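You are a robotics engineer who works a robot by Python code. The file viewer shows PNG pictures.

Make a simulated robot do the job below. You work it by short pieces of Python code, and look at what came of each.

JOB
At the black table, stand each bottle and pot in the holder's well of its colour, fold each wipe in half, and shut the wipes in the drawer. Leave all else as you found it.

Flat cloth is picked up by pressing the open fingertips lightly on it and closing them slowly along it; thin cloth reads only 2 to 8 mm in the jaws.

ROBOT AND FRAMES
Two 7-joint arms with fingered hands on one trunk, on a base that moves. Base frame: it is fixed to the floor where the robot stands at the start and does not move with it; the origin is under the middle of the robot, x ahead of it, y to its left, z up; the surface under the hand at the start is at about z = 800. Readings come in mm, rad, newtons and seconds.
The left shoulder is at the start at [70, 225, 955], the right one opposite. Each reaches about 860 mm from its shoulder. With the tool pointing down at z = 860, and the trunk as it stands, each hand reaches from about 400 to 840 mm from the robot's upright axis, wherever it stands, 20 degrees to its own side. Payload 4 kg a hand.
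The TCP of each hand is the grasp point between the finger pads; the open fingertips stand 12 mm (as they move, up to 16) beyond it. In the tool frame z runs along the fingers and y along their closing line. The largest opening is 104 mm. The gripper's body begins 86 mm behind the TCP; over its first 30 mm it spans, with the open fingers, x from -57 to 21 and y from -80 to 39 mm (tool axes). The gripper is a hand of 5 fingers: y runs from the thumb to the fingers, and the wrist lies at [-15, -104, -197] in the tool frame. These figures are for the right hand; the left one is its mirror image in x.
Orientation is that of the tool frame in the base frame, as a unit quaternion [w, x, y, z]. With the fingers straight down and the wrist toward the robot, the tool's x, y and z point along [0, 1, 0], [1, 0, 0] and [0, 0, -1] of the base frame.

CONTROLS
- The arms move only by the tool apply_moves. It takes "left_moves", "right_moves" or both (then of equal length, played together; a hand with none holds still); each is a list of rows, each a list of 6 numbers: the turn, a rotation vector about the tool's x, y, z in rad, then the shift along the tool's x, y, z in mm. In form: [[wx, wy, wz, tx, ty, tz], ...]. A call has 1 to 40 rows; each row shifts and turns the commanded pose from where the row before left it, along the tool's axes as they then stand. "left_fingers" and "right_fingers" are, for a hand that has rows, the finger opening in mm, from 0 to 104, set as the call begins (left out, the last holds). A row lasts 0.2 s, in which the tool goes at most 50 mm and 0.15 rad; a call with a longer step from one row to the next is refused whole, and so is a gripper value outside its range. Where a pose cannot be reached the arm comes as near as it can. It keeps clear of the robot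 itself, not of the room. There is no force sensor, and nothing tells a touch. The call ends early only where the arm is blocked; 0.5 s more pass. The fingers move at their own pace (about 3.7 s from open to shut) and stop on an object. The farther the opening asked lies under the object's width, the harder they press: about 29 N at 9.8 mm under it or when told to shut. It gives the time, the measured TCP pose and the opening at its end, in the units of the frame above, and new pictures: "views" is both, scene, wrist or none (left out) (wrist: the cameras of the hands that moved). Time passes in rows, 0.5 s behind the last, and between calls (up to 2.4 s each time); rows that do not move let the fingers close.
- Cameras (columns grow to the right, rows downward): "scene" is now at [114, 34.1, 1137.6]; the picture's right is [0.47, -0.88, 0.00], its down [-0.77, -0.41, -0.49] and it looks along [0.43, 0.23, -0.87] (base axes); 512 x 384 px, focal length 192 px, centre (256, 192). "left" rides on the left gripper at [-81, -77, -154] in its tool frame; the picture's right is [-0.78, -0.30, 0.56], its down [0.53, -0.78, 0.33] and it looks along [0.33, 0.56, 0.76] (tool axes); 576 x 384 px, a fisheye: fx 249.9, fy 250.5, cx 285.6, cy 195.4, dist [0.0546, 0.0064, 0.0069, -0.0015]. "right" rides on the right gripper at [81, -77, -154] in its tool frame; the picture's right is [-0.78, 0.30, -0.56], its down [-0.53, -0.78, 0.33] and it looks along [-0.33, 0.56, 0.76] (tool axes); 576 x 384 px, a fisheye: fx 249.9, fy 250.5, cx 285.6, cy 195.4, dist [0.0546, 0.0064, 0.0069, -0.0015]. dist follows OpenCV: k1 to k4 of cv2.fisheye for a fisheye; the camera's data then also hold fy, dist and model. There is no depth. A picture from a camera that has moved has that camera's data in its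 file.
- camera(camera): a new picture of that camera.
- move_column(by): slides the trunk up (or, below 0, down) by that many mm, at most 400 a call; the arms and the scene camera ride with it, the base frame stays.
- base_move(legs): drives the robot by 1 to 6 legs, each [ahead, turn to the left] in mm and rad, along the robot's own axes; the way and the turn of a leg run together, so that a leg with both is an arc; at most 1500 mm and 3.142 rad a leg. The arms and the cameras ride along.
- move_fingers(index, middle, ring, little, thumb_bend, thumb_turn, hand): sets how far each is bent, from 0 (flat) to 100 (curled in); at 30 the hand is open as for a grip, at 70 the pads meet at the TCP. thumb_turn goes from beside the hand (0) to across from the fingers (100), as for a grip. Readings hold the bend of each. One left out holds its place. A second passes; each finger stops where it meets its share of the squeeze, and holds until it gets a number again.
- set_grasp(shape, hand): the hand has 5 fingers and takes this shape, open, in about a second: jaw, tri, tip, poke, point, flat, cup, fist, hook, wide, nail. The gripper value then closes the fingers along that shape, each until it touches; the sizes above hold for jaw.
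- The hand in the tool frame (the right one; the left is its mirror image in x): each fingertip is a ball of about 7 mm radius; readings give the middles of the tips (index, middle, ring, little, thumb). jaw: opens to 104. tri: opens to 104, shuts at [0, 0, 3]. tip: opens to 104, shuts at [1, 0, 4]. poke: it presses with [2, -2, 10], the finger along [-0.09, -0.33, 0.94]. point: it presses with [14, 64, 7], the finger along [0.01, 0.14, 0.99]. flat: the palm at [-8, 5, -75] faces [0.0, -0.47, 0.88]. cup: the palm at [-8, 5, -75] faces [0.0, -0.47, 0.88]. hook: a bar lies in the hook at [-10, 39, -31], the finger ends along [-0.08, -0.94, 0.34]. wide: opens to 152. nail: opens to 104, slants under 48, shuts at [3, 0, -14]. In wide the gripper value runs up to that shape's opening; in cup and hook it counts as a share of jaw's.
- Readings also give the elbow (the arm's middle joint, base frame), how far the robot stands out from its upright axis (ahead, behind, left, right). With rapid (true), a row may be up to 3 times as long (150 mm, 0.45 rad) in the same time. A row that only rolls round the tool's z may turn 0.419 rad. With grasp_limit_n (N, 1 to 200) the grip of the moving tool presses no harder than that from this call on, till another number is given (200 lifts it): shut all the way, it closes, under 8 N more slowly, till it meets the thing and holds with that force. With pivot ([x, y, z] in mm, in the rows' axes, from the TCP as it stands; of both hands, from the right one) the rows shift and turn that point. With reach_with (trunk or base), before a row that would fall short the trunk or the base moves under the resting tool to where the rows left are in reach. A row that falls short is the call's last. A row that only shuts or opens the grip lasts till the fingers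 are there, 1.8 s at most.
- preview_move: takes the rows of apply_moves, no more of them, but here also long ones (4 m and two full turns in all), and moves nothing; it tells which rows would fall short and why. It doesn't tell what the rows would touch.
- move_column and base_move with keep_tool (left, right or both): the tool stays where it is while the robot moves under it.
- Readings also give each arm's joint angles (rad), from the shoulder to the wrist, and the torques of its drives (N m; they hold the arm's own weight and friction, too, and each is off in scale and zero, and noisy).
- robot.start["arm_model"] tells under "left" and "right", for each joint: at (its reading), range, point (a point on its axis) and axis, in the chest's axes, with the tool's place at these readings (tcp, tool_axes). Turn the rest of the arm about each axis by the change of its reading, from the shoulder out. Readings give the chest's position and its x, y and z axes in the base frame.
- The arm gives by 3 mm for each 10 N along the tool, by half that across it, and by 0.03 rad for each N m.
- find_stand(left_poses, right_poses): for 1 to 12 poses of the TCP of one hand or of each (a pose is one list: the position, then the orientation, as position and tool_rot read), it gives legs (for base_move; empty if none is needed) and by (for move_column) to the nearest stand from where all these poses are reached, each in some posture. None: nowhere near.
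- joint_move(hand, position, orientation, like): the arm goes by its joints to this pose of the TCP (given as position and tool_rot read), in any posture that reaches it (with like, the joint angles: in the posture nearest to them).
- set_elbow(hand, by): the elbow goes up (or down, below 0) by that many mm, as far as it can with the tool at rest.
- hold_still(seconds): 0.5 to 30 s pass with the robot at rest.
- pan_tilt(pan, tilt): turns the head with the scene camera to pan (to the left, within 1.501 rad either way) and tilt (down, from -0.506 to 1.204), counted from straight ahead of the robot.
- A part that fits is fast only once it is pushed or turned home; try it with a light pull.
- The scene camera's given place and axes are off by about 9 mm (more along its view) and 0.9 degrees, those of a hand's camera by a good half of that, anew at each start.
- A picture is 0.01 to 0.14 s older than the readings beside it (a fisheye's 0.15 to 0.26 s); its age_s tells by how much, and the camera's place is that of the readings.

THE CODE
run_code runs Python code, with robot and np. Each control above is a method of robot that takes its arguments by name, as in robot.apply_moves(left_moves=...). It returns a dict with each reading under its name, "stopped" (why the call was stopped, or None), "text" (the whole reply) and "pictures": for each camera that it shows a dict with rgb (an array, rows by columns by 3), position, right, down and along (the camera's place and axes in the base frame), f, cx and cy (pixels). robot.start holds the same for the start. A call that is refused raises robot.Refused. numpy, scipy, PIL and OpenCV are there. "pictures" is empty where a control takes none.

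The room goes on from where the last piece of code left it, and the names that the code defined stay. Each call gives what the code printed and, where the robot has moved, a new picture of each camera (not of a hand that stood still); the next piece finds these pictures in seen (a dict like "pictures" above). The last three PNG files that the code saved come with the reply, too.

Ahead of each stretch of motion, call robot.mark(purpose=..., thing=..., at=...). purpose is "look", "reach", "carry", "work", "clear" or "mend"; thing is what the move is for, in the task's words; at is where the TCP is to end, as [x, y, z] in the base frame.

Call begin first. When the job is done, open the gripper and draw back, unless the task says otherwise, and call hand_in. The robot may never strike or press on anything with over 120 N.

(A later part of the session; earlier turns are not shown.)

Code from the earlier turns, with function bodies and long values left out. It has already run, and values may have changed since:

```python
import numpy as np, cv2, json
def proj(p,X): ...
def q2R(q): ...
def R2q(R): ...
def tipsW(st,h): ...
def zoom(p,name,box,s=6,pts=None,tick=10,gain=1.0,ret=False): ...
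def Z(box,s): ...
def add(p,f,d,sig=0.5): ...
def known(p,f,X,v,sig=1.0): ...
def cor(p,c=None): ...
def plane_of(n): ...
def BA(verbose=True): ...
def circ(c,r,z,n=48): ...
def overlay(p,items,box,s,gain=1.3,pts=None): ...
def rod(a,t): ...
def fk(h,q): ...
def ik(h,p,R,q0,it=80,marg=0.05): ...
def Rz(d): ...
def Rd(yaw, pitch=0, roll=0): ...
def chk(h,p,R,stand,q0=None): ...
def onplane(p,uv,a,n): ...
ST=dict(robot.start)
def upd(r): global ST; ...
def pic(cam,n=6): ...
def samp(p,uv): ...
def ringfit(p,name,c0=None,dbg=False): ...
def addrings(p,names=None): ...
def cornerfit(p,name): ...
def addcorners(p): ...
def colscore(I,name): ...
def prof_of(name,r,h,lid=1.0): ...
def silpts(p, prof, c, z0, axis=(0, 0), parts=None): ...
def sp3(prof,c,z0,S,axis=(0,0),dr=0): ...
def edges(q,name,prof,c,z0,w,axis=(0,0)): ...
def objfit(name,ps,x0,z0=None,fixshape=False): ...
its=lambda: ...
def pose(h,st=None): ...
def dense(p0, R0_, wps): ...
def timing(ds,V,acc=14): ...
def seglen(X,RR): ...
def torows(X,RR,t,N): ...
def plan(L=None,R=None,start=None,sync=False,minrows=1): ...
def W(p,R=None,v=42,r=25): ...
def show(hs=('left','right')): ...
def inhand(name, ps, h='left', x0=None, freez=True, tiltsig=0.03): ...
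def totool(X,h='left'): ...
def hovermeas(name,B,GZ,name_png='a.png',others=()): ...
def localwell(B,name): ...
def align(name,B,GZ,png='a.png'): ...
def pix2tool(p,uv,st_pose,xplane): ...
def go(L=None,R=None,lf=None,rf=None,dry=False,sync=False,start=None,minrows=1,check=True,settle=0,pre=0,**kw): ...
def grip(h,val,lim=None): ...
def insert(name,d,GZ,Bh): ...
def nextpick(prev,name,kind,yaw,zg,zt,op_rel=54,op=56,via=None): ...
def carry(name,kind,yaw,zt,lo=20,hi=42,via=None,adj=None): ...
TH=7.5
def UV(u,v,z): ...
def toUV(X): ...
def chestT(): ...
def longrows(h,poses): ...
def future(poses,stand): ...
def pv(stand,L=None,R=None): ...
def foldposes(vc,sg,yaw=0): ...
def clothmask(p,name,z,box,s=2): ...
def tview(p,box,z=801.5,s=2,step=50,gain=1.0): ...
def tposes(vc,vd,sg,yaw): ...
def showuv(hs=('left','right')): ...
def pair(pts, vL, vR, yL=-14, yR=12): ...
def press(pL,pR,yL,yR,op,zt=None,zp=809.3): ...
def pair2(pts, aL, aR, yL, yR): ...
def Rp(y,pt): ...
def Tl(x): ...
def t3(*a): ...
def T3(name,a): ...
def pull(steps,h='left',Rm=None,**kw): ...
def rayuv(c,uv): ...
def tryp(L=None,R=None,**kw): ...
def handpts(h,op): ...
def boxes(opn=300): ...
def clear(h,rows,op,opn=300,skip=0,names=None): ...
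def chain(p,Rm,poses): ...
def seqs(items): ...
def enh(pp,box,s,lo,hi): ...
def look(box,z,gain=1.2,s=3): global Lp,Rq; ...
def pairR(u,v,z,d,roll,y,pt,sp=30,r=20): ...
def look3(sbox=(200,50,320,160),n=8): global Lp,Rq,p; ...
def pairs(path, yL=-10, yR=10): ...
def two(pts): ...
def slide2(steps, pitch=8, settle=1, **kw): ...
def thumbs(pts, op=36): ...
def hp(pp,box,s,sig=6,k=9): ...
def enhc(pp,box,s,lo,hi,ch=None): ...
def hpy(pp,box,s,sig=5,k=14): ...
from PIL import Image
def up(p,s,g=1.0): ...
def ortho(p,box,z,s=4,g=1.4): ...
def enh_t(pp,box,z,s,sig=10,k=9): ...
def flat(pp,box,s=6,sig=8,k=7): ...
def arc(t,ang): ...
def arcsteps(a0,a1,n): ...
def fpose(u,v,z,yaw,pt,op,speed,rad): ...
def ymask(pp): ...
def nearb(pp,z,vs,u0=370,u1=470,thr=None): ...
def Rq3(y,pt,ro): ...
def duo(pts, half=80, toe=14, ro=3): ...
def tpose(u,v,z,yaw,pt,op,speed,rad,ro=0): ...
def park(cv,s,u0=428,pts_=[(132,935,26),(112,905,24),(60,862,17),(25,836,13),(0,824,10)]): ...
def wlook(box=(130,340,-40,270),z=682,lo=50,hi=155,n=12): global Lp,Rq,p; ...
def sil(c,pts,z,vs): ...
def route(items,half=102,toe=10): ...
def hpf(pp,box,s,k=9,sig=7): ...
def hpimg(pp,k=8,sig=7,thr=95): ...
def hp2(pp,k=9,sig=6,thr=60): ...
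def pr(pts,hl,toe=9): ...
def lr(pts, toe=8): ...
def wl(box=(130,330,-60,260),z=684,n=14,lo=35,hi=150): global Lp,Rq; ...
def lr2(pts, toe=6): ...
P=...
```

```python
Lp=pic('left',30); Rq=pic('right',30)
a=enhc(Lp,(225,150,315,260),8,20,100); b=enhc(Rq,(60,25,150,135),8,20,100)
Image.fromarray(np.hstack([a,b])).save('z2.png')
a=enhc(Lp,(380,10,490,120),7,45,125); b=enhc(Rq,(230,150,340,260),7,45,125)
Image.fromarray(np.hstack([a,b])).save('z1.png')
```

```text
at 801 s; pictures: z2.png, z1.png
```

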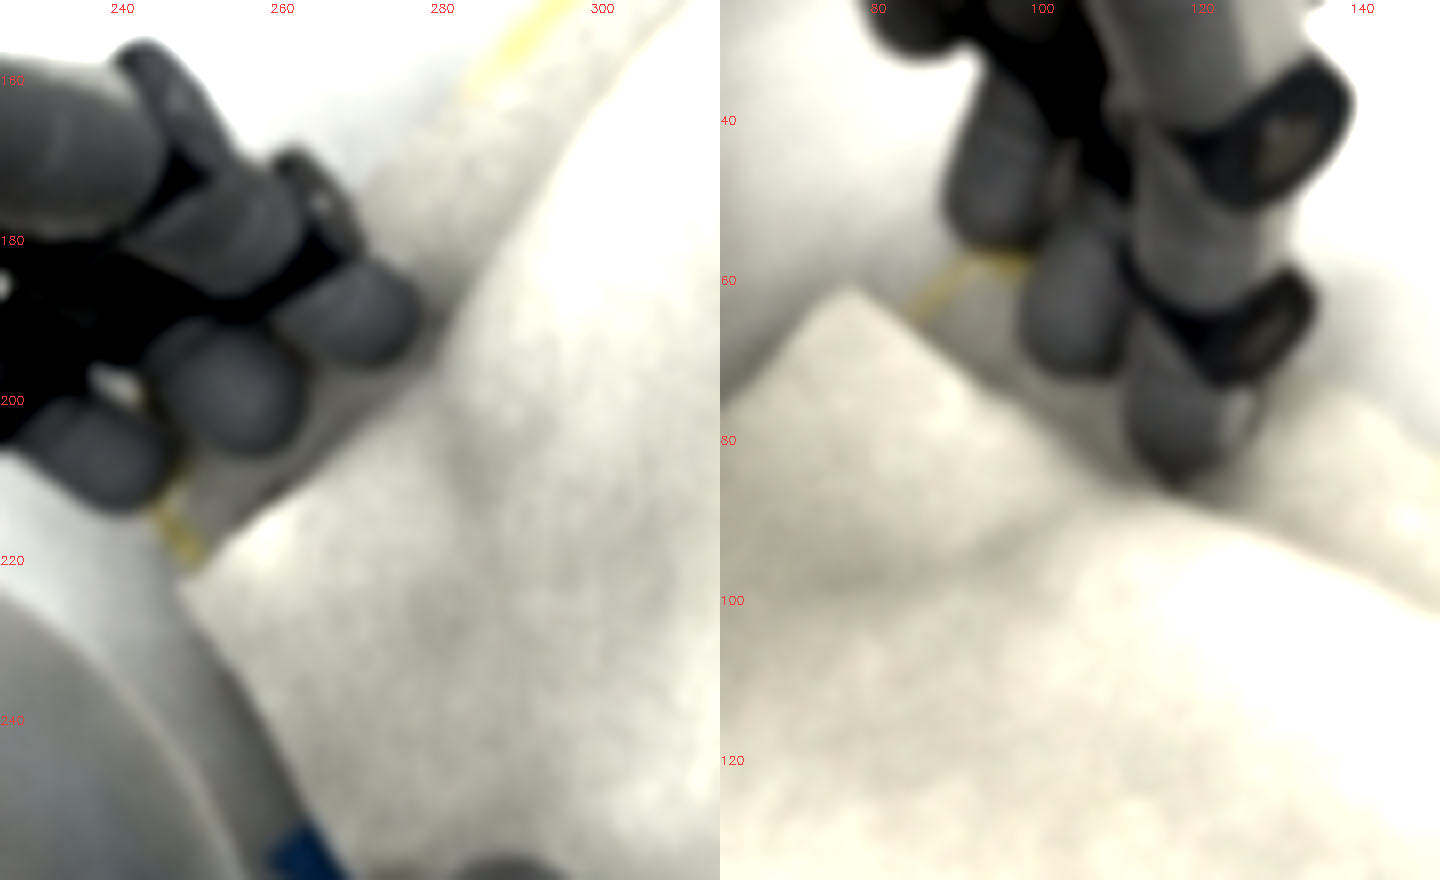

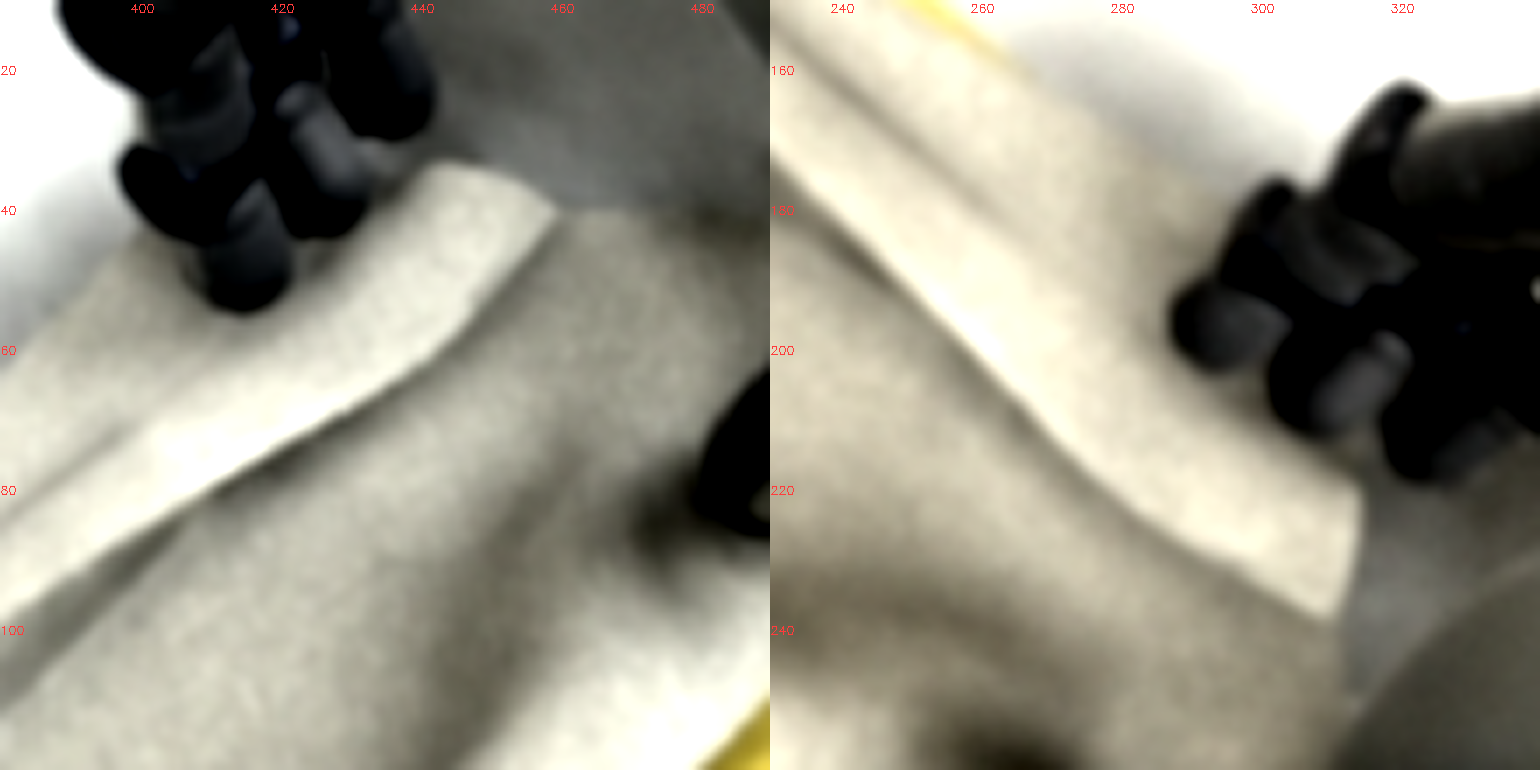

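```python
robot.mark(purpose='mend',thing='white wipe: draw the right top corner out',at=UV(237,5,686).tolist())
r=upd(robot.move_fingers(index=30,middle=30,ring=30,little=30,thumb_bend=58,hand='right')); showuv()
for h in ('left','right'): print(h,np.array([toUV(x) for x in tipsW(ST,h)]).round(1).tolist())
print(ST['left_bend'],ST['right_bend'])
wl(box=(150,330,-60,260),z=682,n=20)
a=enhc(Lp,(370,0,490,120),7,45,125); b=enhc(Rq,(220,140,340,260),7,45,125)
Image.fromarray(np.hstack([a,b])).save('z1.png')
```

```text
left uv [216.6 203.4 688. ] ypr [-6.   0.1 -0.2] open 55.6 tips z [684.1 683.8 687.5 701.8 684.9] tq [10.09, 1.88, 4.02, 1.64, -0.34, 0.09, -0.02]
right uv [236.7   4.6 687.6] ypr [ 6.1  1.4 -0.2] open 63.2 tips z [684.6 684.9 689.1 707.4 684.1] tq [12.34, -0.34, 2.95, 0.88, -0.03, 0.08, 0.06]
left [[262.5, 192.3, 684.1], [263.8, 210.0, 683.8], [267.0, 225.3, 687.5], [267.2, 240.2, 701.8], [193.9, 206.3, 684.9]]
right [[289.8, 15.9, 684.6], [296.6, 0.1, 684.9], [299.4, -16.6, 689.1], [297.9, -31.8, 707.4], [213.2, 2.1, 684.1]]
[39.0, 40.0, 39.0, 41.0, 52.0, 100.0] [33.0, 30.0, 30.0, 31.0, 50.0, 100.0]
at 803 s; pictures: scene, right, t3.png, lr2.png, z1.png
```

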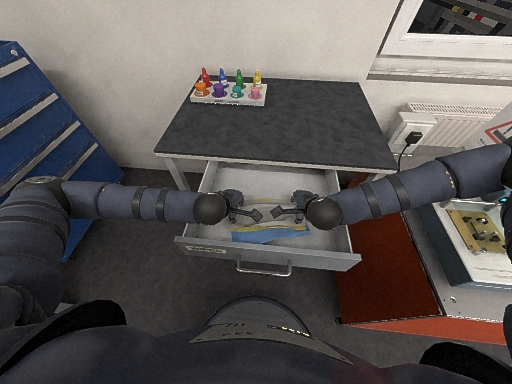

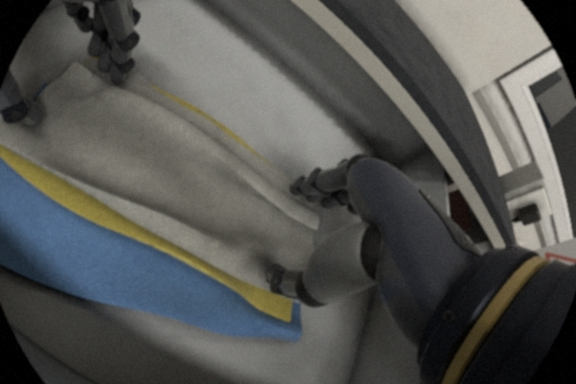

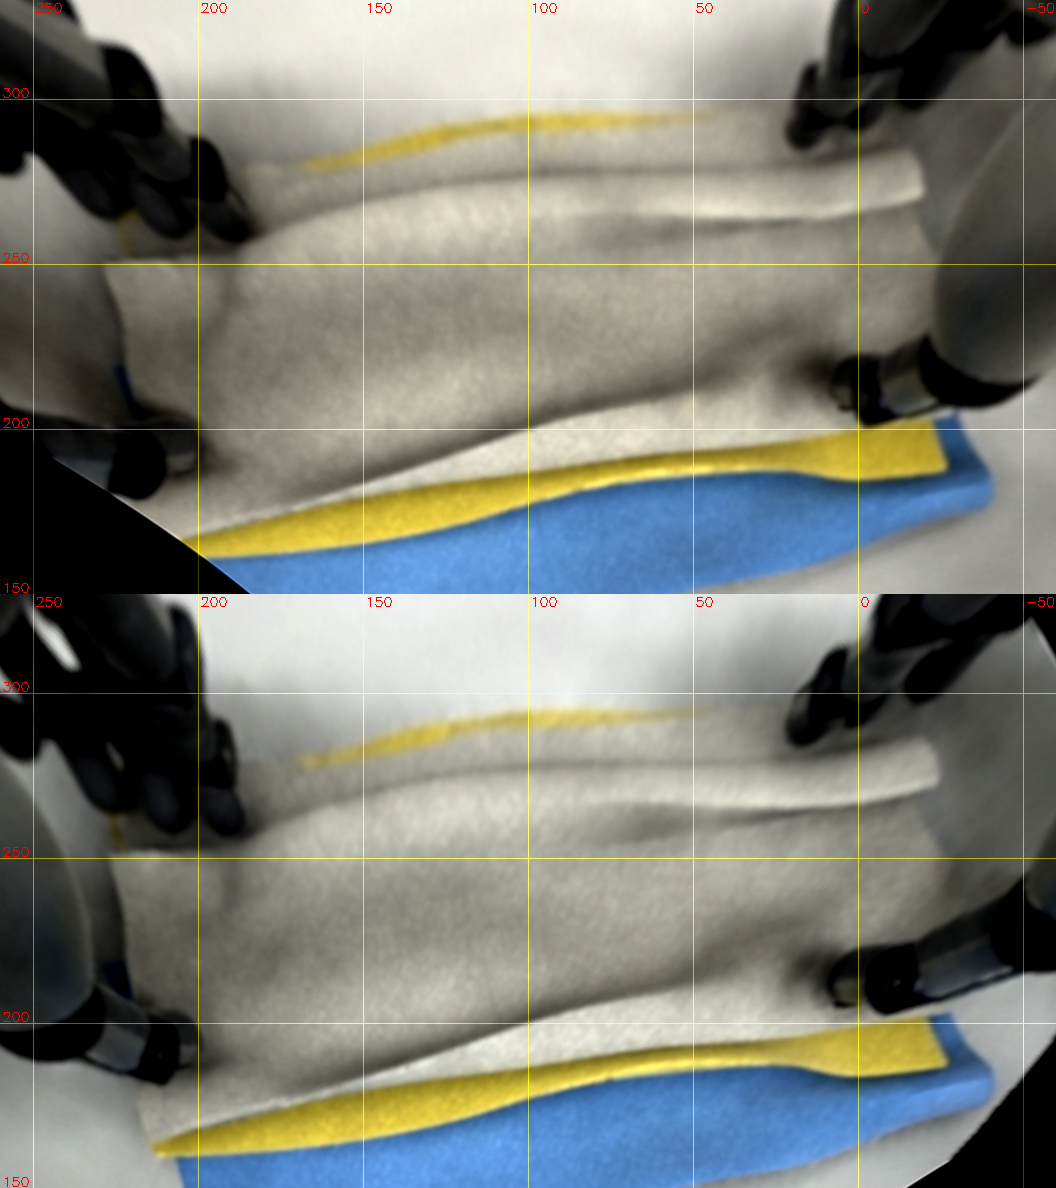

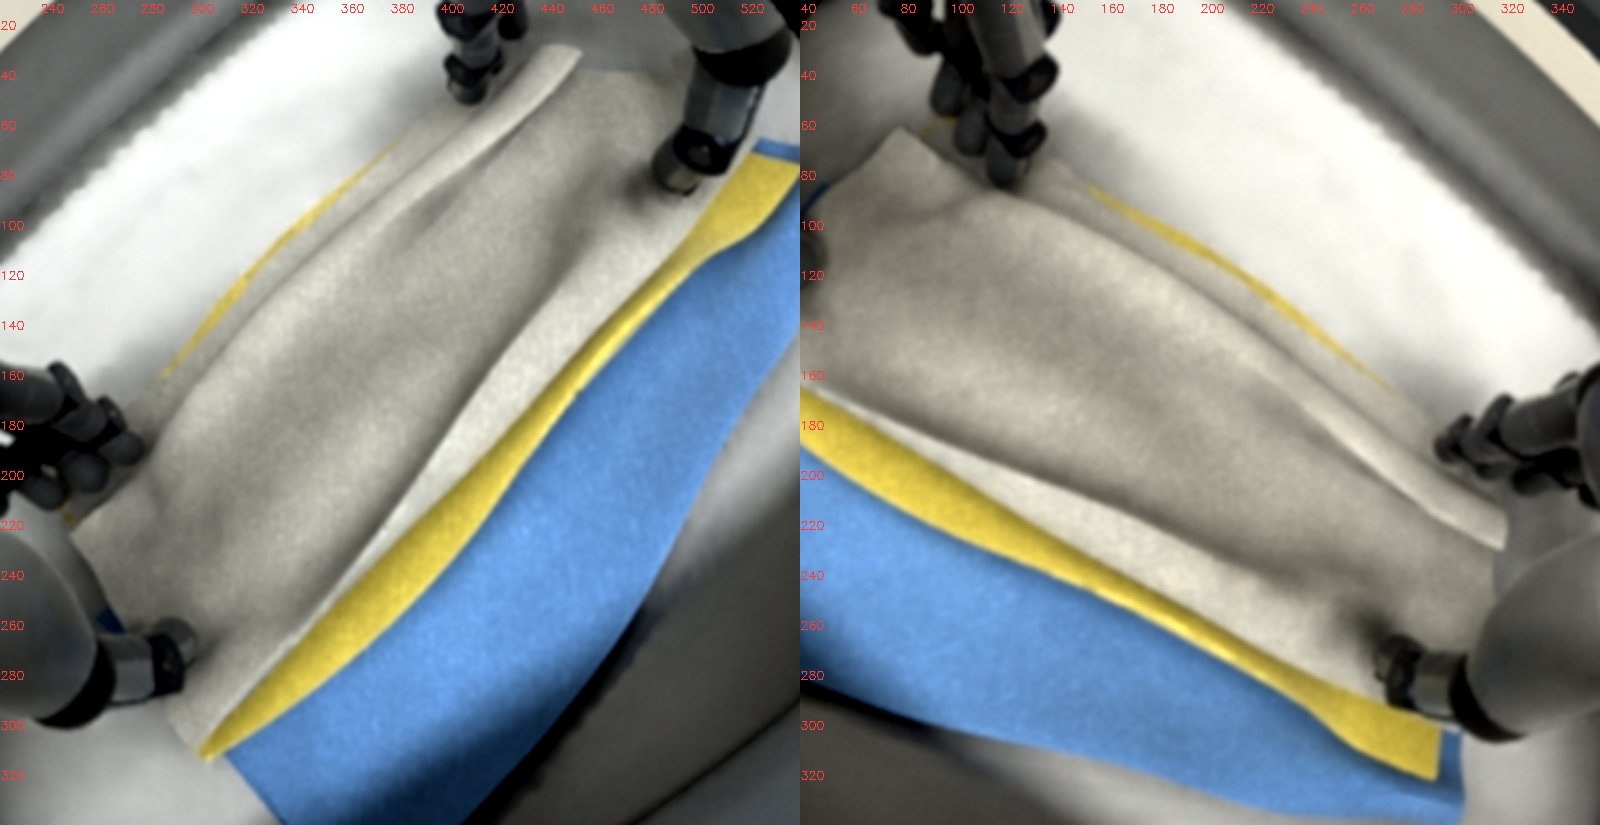

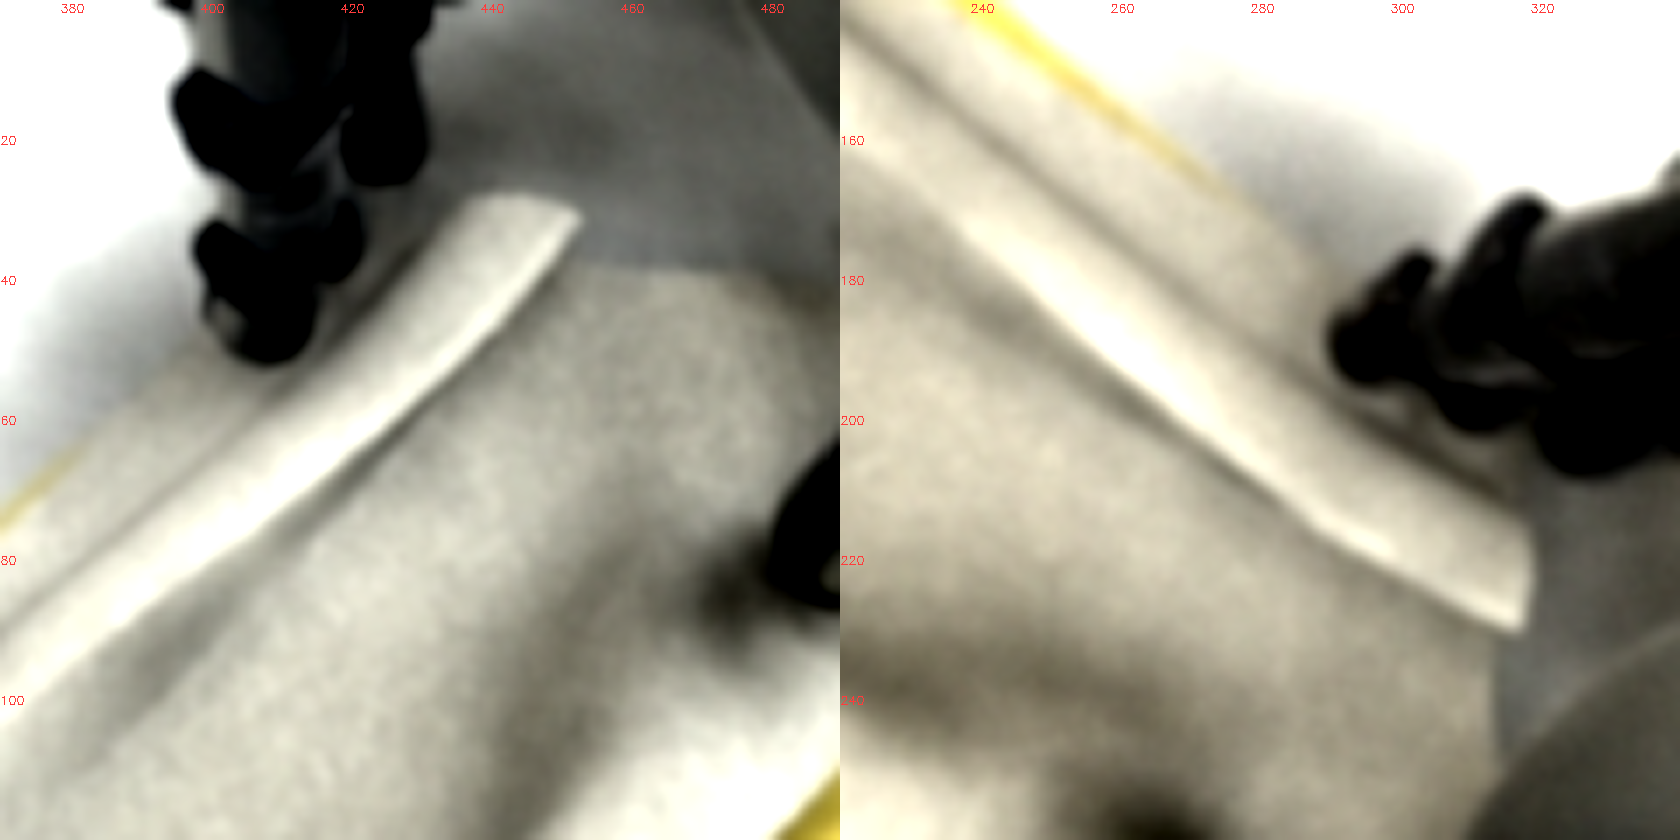

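```python
robot.mark(purpose='clear',thing='white wipe: lift off and check the hem',at=UV(312,203,800).tolist())
P=lr2([(217,203.4,712,0.1,237,4.6,712,1.4,12,0)])
go(**P,sync=True)
P=lr2([(245,203,750,-2,255,4,750,-2,24,20),(312,203,802,-7,312,4,802,-7,24,0)])
pl=plan(P['L'],P['R'],None,True,1)
for h in pl: print(h,len(pl[h][0]),clear(h,pl[h][0],70),clear(h,pl[h][0],32))
print(tryp(**P,sync=True))
go(**P,sync=True,lf=32,rf=32,settle=2); showuv()
wl(box=(150,320,-60,260),z=682,n=30,lo=40,hi=170)
a=tview(hp2(Lp,k=7,sig=8,thr=40),(160,310,-45,245),z=682,s=4.5); b=tview(hp2(Rq,k=7,sig=8,thr=40),(160,310,-45,245),z=682,s=4.5)
Image.fromarray(np.vstack([a,b]).astype(np.uint8)).save('z1.png')
```

```text
left [189.3 230.  708.3] yaw/pitch/roll [ 1.5 -0.1  0.2] open 57.8 elbow [7.0, 540.0, 940.0] q [1.11, 0.76, -1.62, 2.24, 0.43, -1.41, 1.48]
right [235.3  35.5 708.2] yaw/pitch/roll [13.5  1.4 -0.3] open 67.3 elbow [178.0, -263.0, 1068.0] q [1.66, 0.53, -2.22, 2.17, -2.62, 1.17, -1.21]
t 803.9 base [-229.5, 71.3, 0.132] chest z 1054.4
left 7 {'floor': (31.2, 0, [-6.0, 43.0, 4.0]), 'table': (8.8, 6, [43.0, 43.0, -14.0])} {'floor': (31.4, 0, [-6.0, 24.0, 4.0]), 'table': (16.0, 6, [43.0, 35.0, -14.0])}
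right 7 {'floor': (32.0, 0, [0.0, -43.0, 3.0]), 'table': (8.8, 6, [-43.0, 43.0, -14.0])} {'floor': (31.8, 0, [6.0, 24.0, 4.0]), 'table': (16.0, 6, [-43.0, 35.0, -14.0])}
(7, 'every row is in reach')
left [282.2 242.1 802.1] yaw/pitch/roll [ 1.6 -7.1 -1. ] open 30.4 elbow [46.0, 526.0, 1001.0] q [1.36, 0.69, -1.46, 1.94, 0.94, -1.38, 1.18]
right [308.9  44.5 802.9] yaw/pitch/roll [13.5 -7.3  0.7] open 29.7 elbow [165.0, -264.0, 1143.0] q [1.92, 0.54, -2.13, 1.92, -1.98, 0.97, -1.69]
t 805.8 base [-229.5, 71.3, 0.132] chest z 1054.0
left uv [311.4 203.2 802.1] ypr [-5.9 -7.1 -1. ] open 30.4 tips z [795.4 794.3 798.9 810.4 802.9] tq [15.02, 0.34, 7.61, 0.8, -0.78, 0.37, 0.08]
right uv [312.1   3.8 802.9] ypr [ 6.  -7.3  0.7] open 29.7 tips z [796.2 796.4 799.  811.  803.1] tq [15.76, -1.25, 5.14, -0.83, -0.6, -0.09, 0.19]
at 806 s; pictures: scene, right, left, t3.png, lr2.png, z1.png
```

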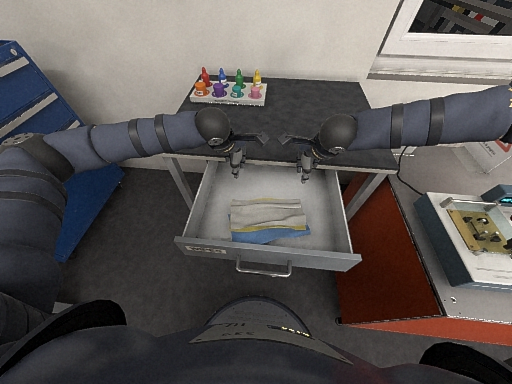

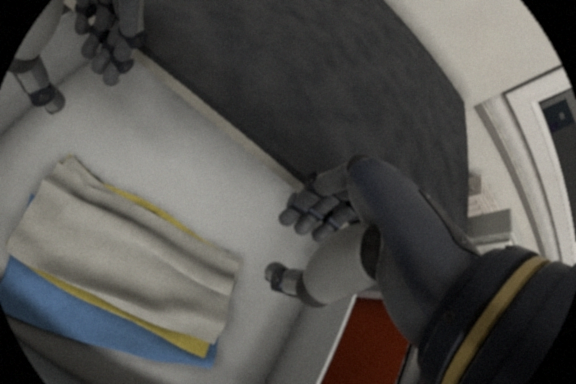

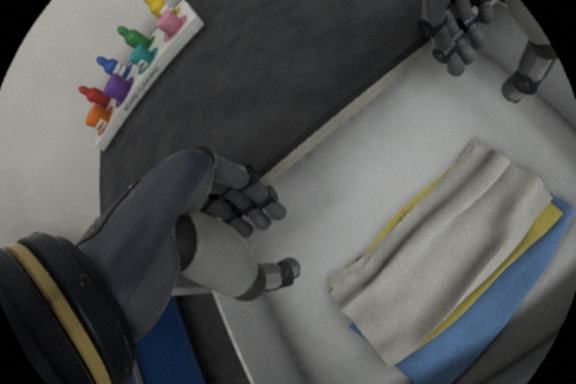

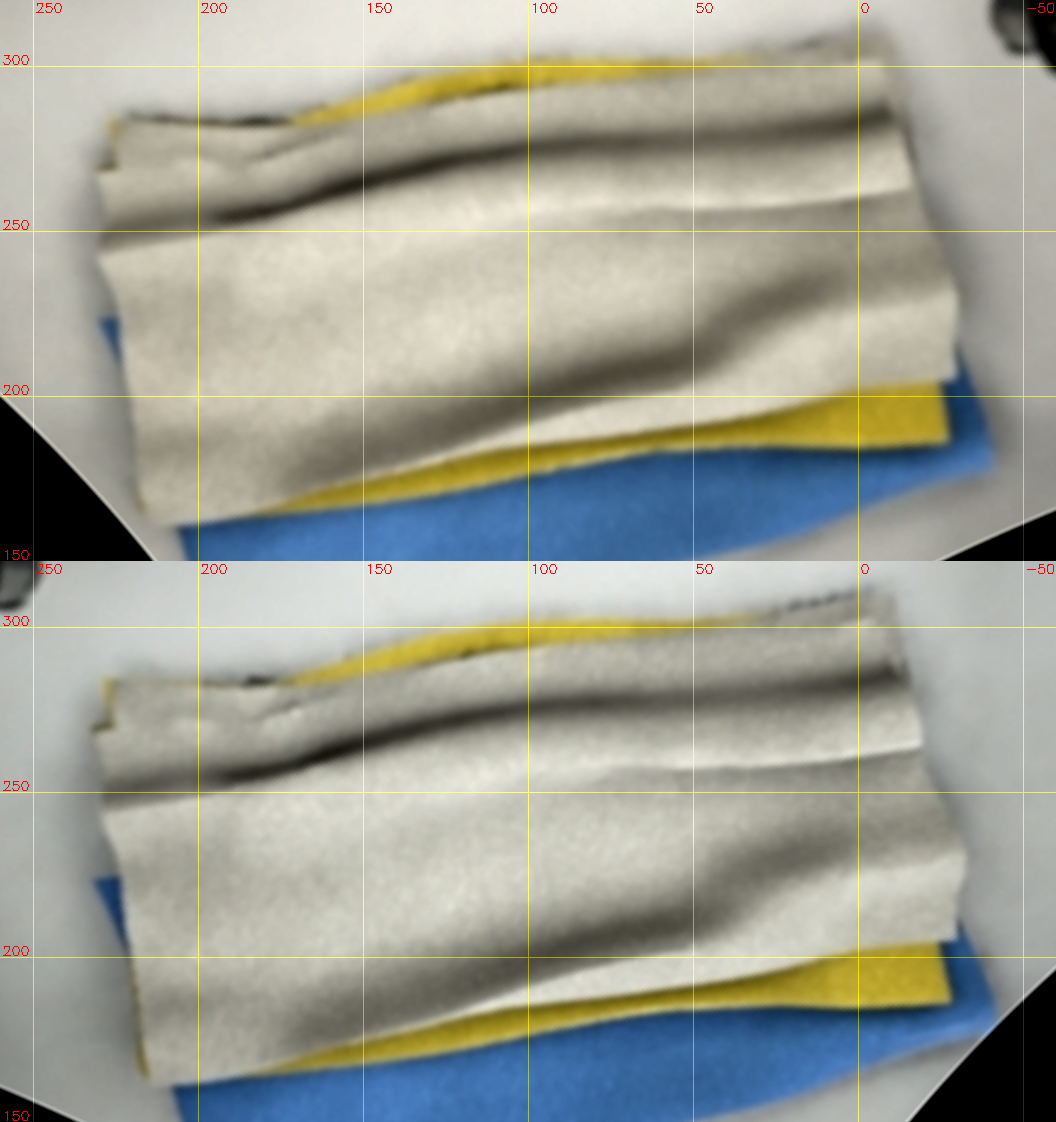

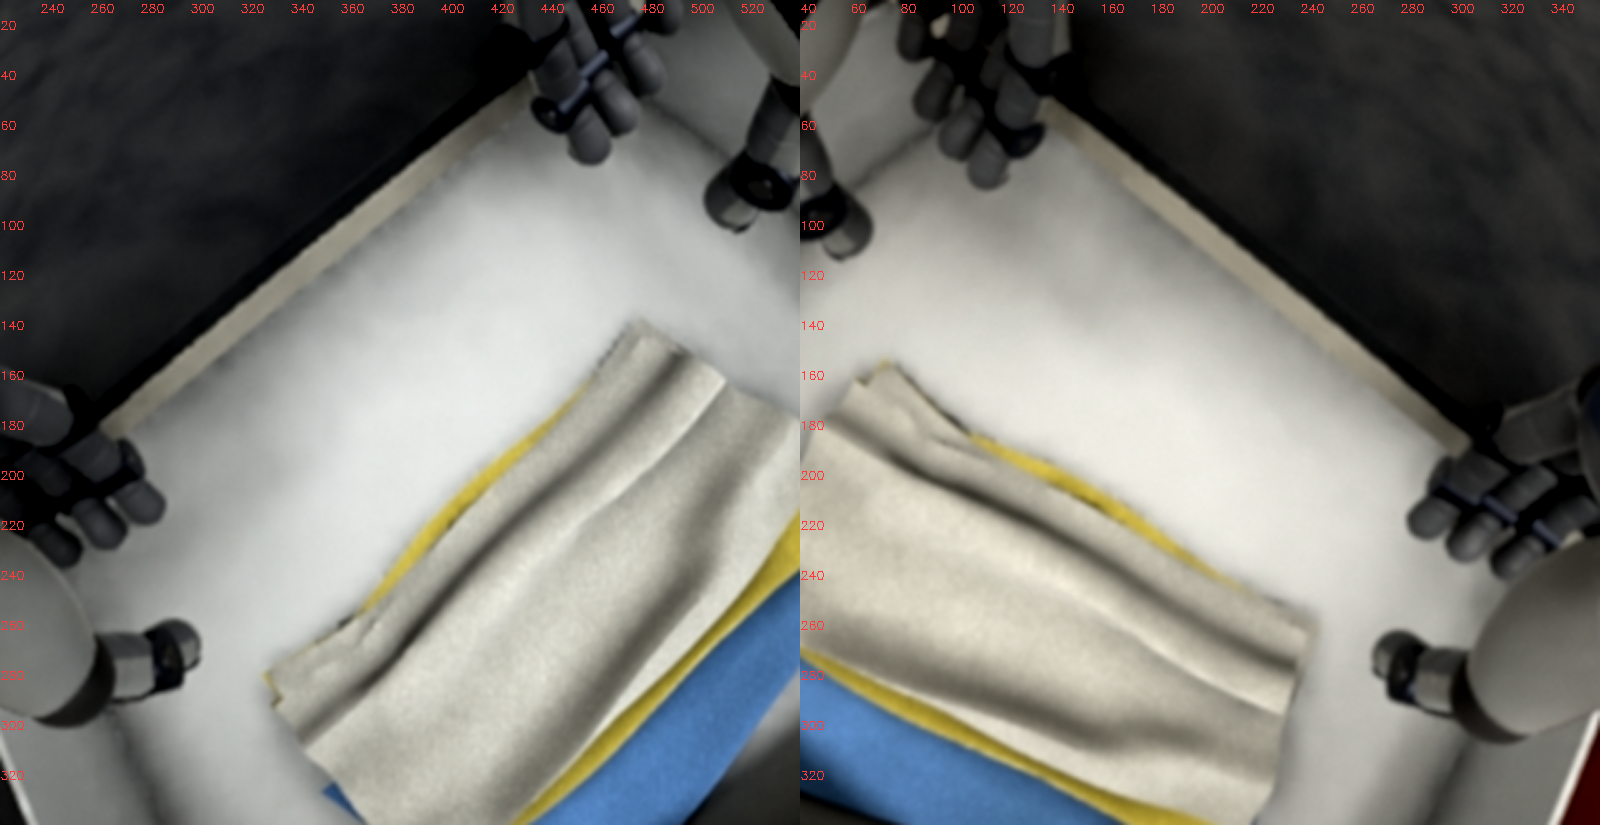

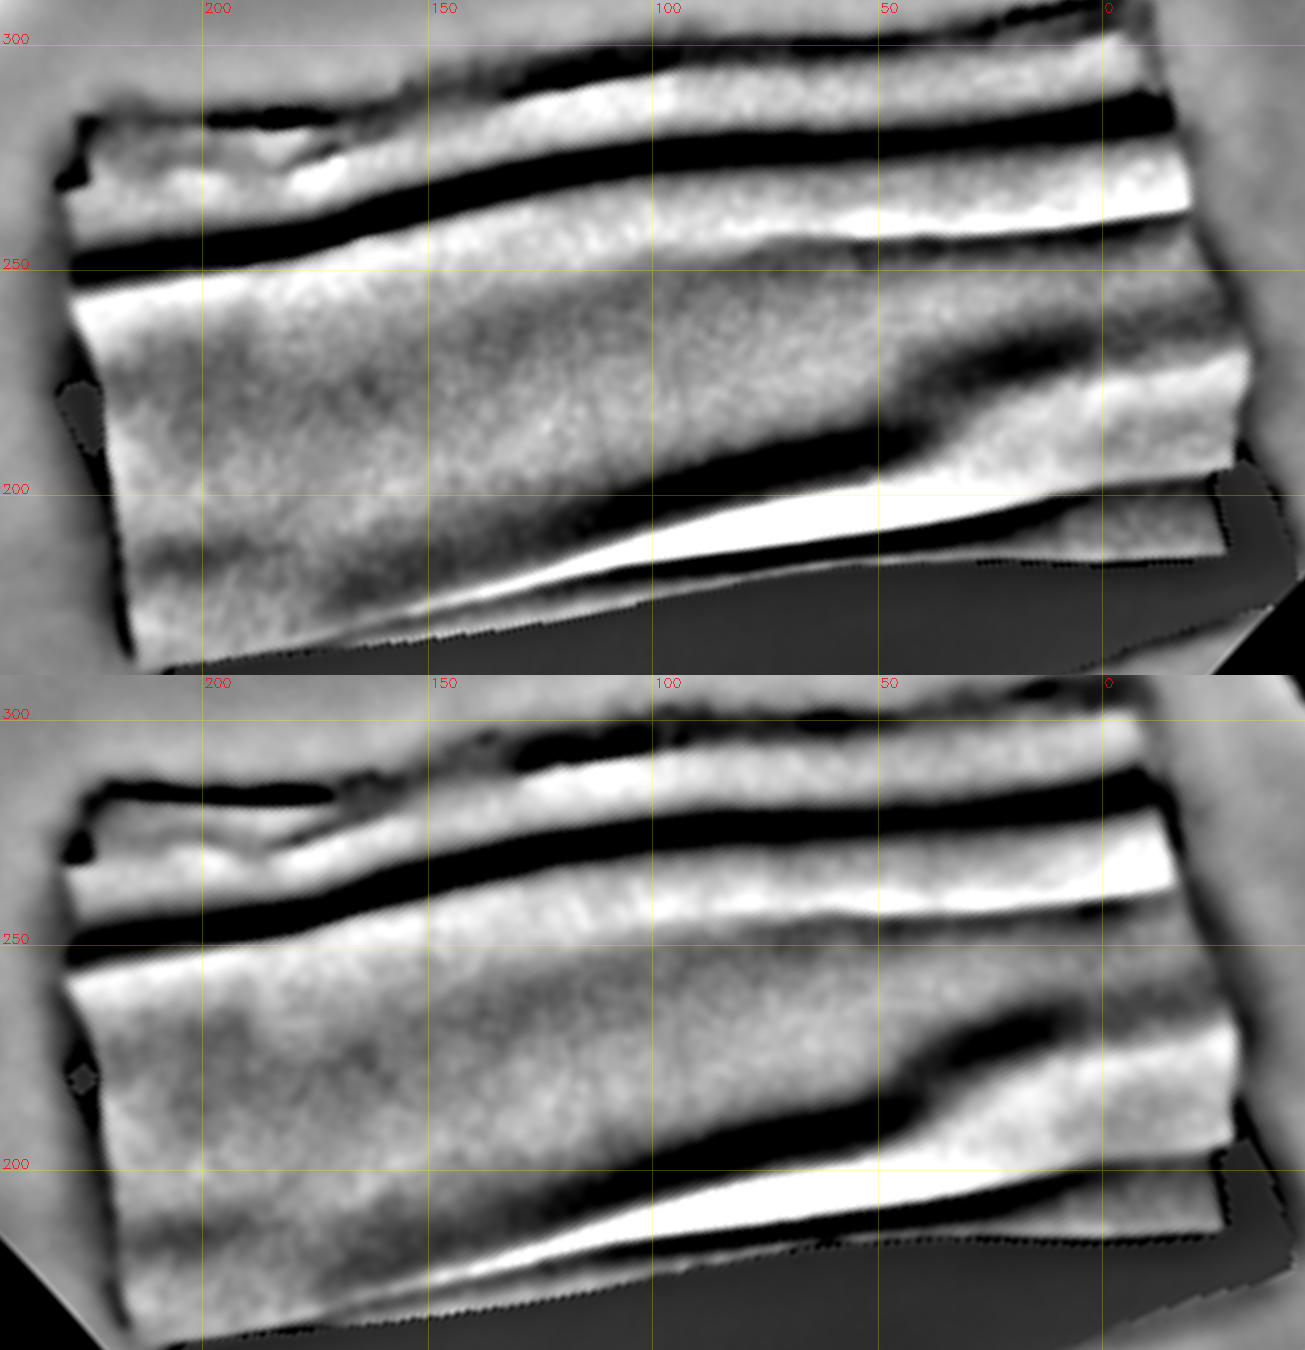

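```python
S=pic('scene',24)
Image.fromarray(enhc(S,(165,150,375,290),7,30,215)).save('s.png')
Lc=cor(Lp); Rc=cor(Rq); Sc=cor(S)
a=tview(Rq,(80,330,-70,270),z=678,s=3); b=tview(S,(80,330,-70,270),z=678,s=3)
Image.fromarray(np.vstack([a,b]).astype(np.uint8)).save('t3.png')
for nm,X in (('bar l',(39,170,712)),('bar r',(39,30,712)),('face tl',(78,341,766)),('face tr',(78,-140,766))):
    print(nm,np.round(proj(Sc,UV(*X)),1))
```

```text
bar l [236.7 268.3]
bar r [289.3 273.8]
face tl [172.8 240.4]
face tr [361.2 259.1]
at 806 s; pictures: s.png, t3.png
```

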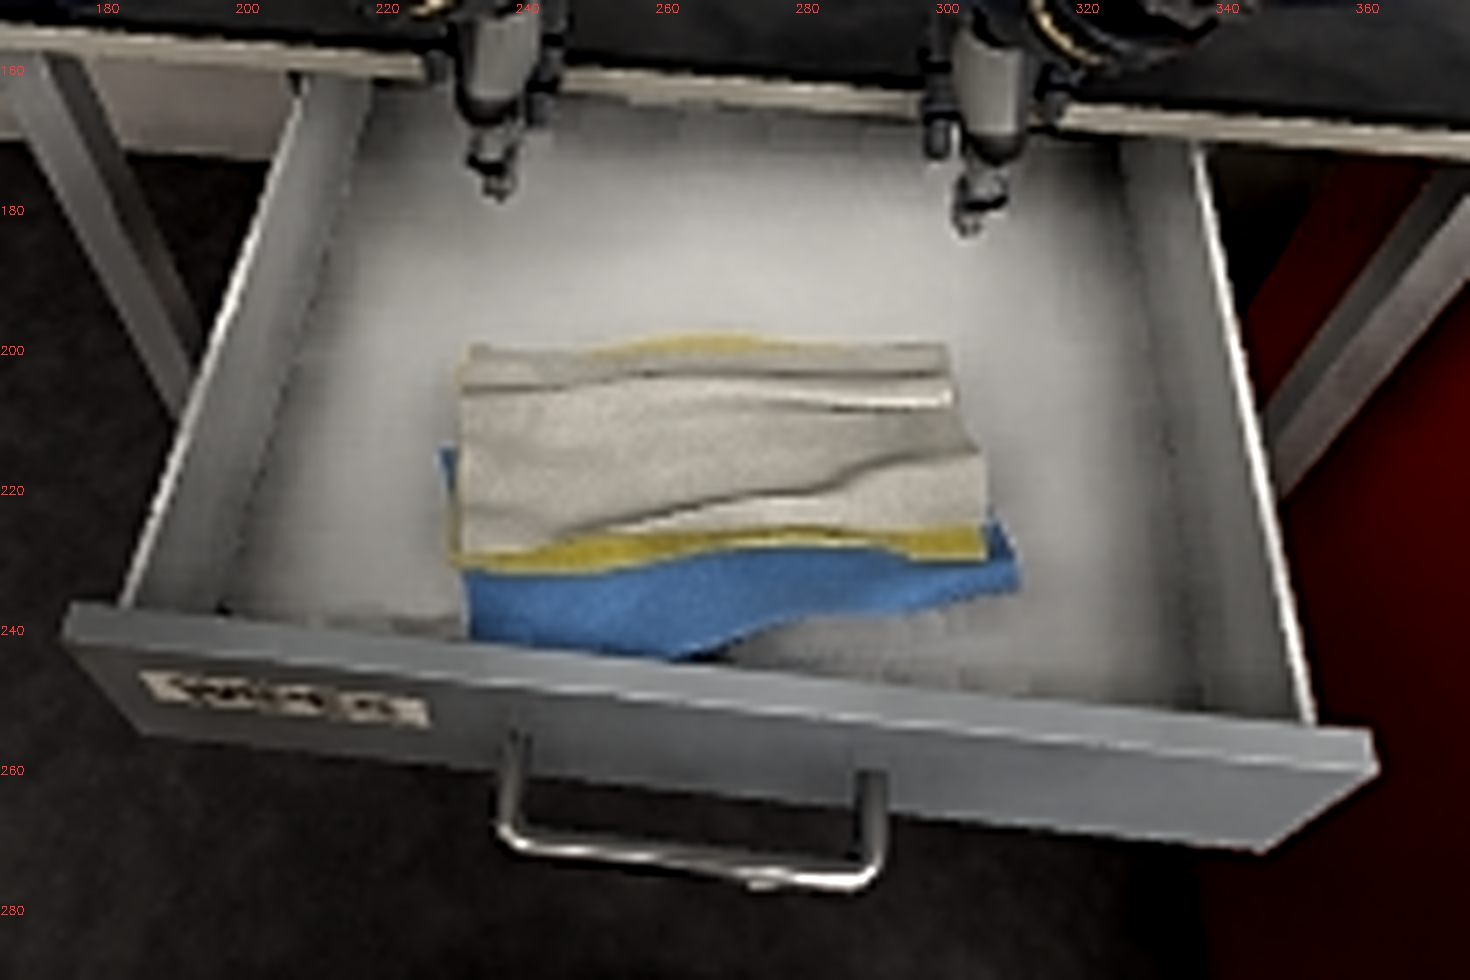

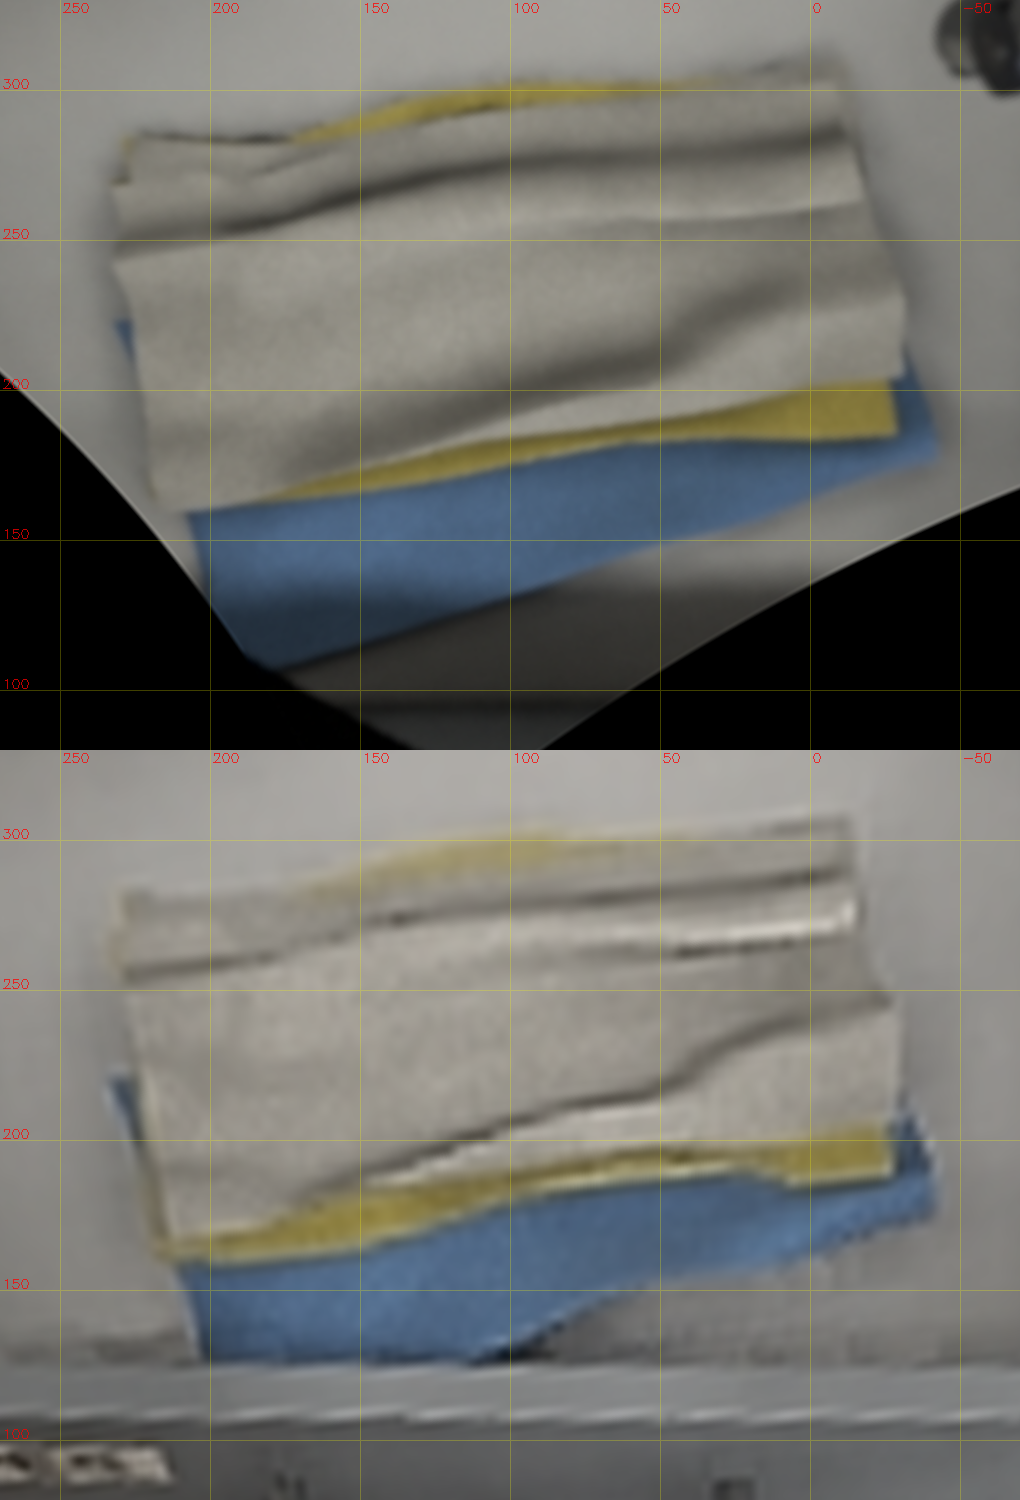

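```python
L=[W(UV(250,192,846),Rd(TH-32,42),v=40,r=50),W(UV(90,180,830),Rd(TH-50,65),v=45,r=50),W(UV(15,150,785),Rd(TH-35,70),v=35,r=30),W(UV(14,100,722),Rp(0,65),v=25,r=8),W(UV(40,100,710.5),Rp(0,65),v=10,r=0)]
R=[W(UV(300,-30,860),Rp(10,2),v=35,r=40),W(UV(250,-170,930),Rp(15,15),v=35,r=0)]
pl=plan(L,R,None,False,1)
print(len(pl['left'][0]),'L',clear('left',pl['left'][0],55),'R',clear('right',pl['right'][0],60))
print(tryp(L,R))
print(robot.preview_move(left_moves=pl['left'][0],right_moves=pl['right'][0])['text'][:900])
```

```text
28 L {'front': (11.4, 27, [-6.0, 36.0, 4.0]), 'handle': (14.0, 27, [28.0, 36.0, 4.0]), 'table': (17.8, 0, [28.0, 41.0, -20.0])} R {'table': (14.3, 0, [-28.0, 38.0, 4.0])}
(28, 'every row is in reach')
every row is in reach
left fingertips at the last pose, as now bent (base frame): [[41.0, 101.0, 729.0], [38.0, 117.0, 729.0], [33.0, 133.0, 731.0], [21.0, 146.0, 738.0], [19.0, 104.0, 686.0]]
right fingertips at the last pose, as now bent (base frame): [[288.0, -122.0, 930.0], [294.0, -138.0, 931.0], [300.0, -153.0, 936.0], [304.0, -167.0, 949.0], [248.0, -146.0, 919.0]]
at 806 s; pictures: scene
```

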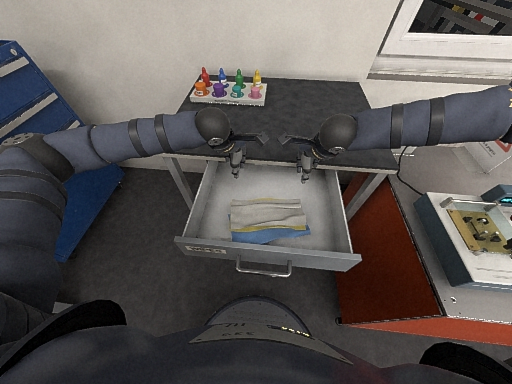

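```python
robot.mark(purpose='reach',thing="the drawer's handle",at=UV(40,100,710.5).tolist())
r=go(L,R,lf=50,rf=104,settle=1); showuv()
print(np.array([toUV(x) for x in tipsW(ST,'left')]).round(1).tolist())
Lp=pic('left',8); Image.fromarray(enhc(Lp,(150,100,500,384),3,10,170)).save('z1.png')
S=pic('scene',8); Image.fromarray(enhc(S,(165,170,375,310),6,20,200)).save('s.png')
Lc=cor(Lp)
for v in (30,100,170): print(v,np.round(proj(Lc,UV(39,v,712)),1))
```

```text
left [ 26.9 104.9 709.4] yaw/pitch/roll [ 6.5 64.9  1.2] open 48.1 elbow [-261.0, 391.0, 744.0] q [-0.2, 0.37, -1.46, 1.87, -1.94, -1.5, 1.66]
right [ 268.4 -136.4  928.1] yaw/pitch/roll [22.8 14.9 -3.9] open 98.3 elbow [-34.0, -461.0, 1086.0] q [2.26, 1.43, -2.14, 2.41, -2.14, 0.97, -2.24]
t 811.9 base [-229.5, 71.3, 0.132] chest z 1053.3
left uv [ 40.4 100.5 709.4] ypr [-1.  64.9  1.2] open 48.1 tips z [737.6 737.3 739.4 747.1 677.5] tq [-0.15, -1.97, -0.52, 6.26, -1.2, -0.06, 0.05]
right uv [ 248.3 -170.3  928.1] ypr [15.3 14.9 -3.9] open 98.3 tips z [939.9 939.4 945.4 964.2 910.9] tq [7.91, -6.9, 5.32, -0.88, -0.53, -0.46, 0.14]
[[57.2, 94.5, 737.6], [56.9, 111.7, 737.3], [54.5, 127.2, 739.4], [44.8, 142.4, 747.1], [29.0, 100.5, 677.5]]
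30 [354.1 184.2]
100 [274.3 235.7]
170 [214.4 272.6]
at 812 s; pictures: scene, right, left, z1.png, s.png
```

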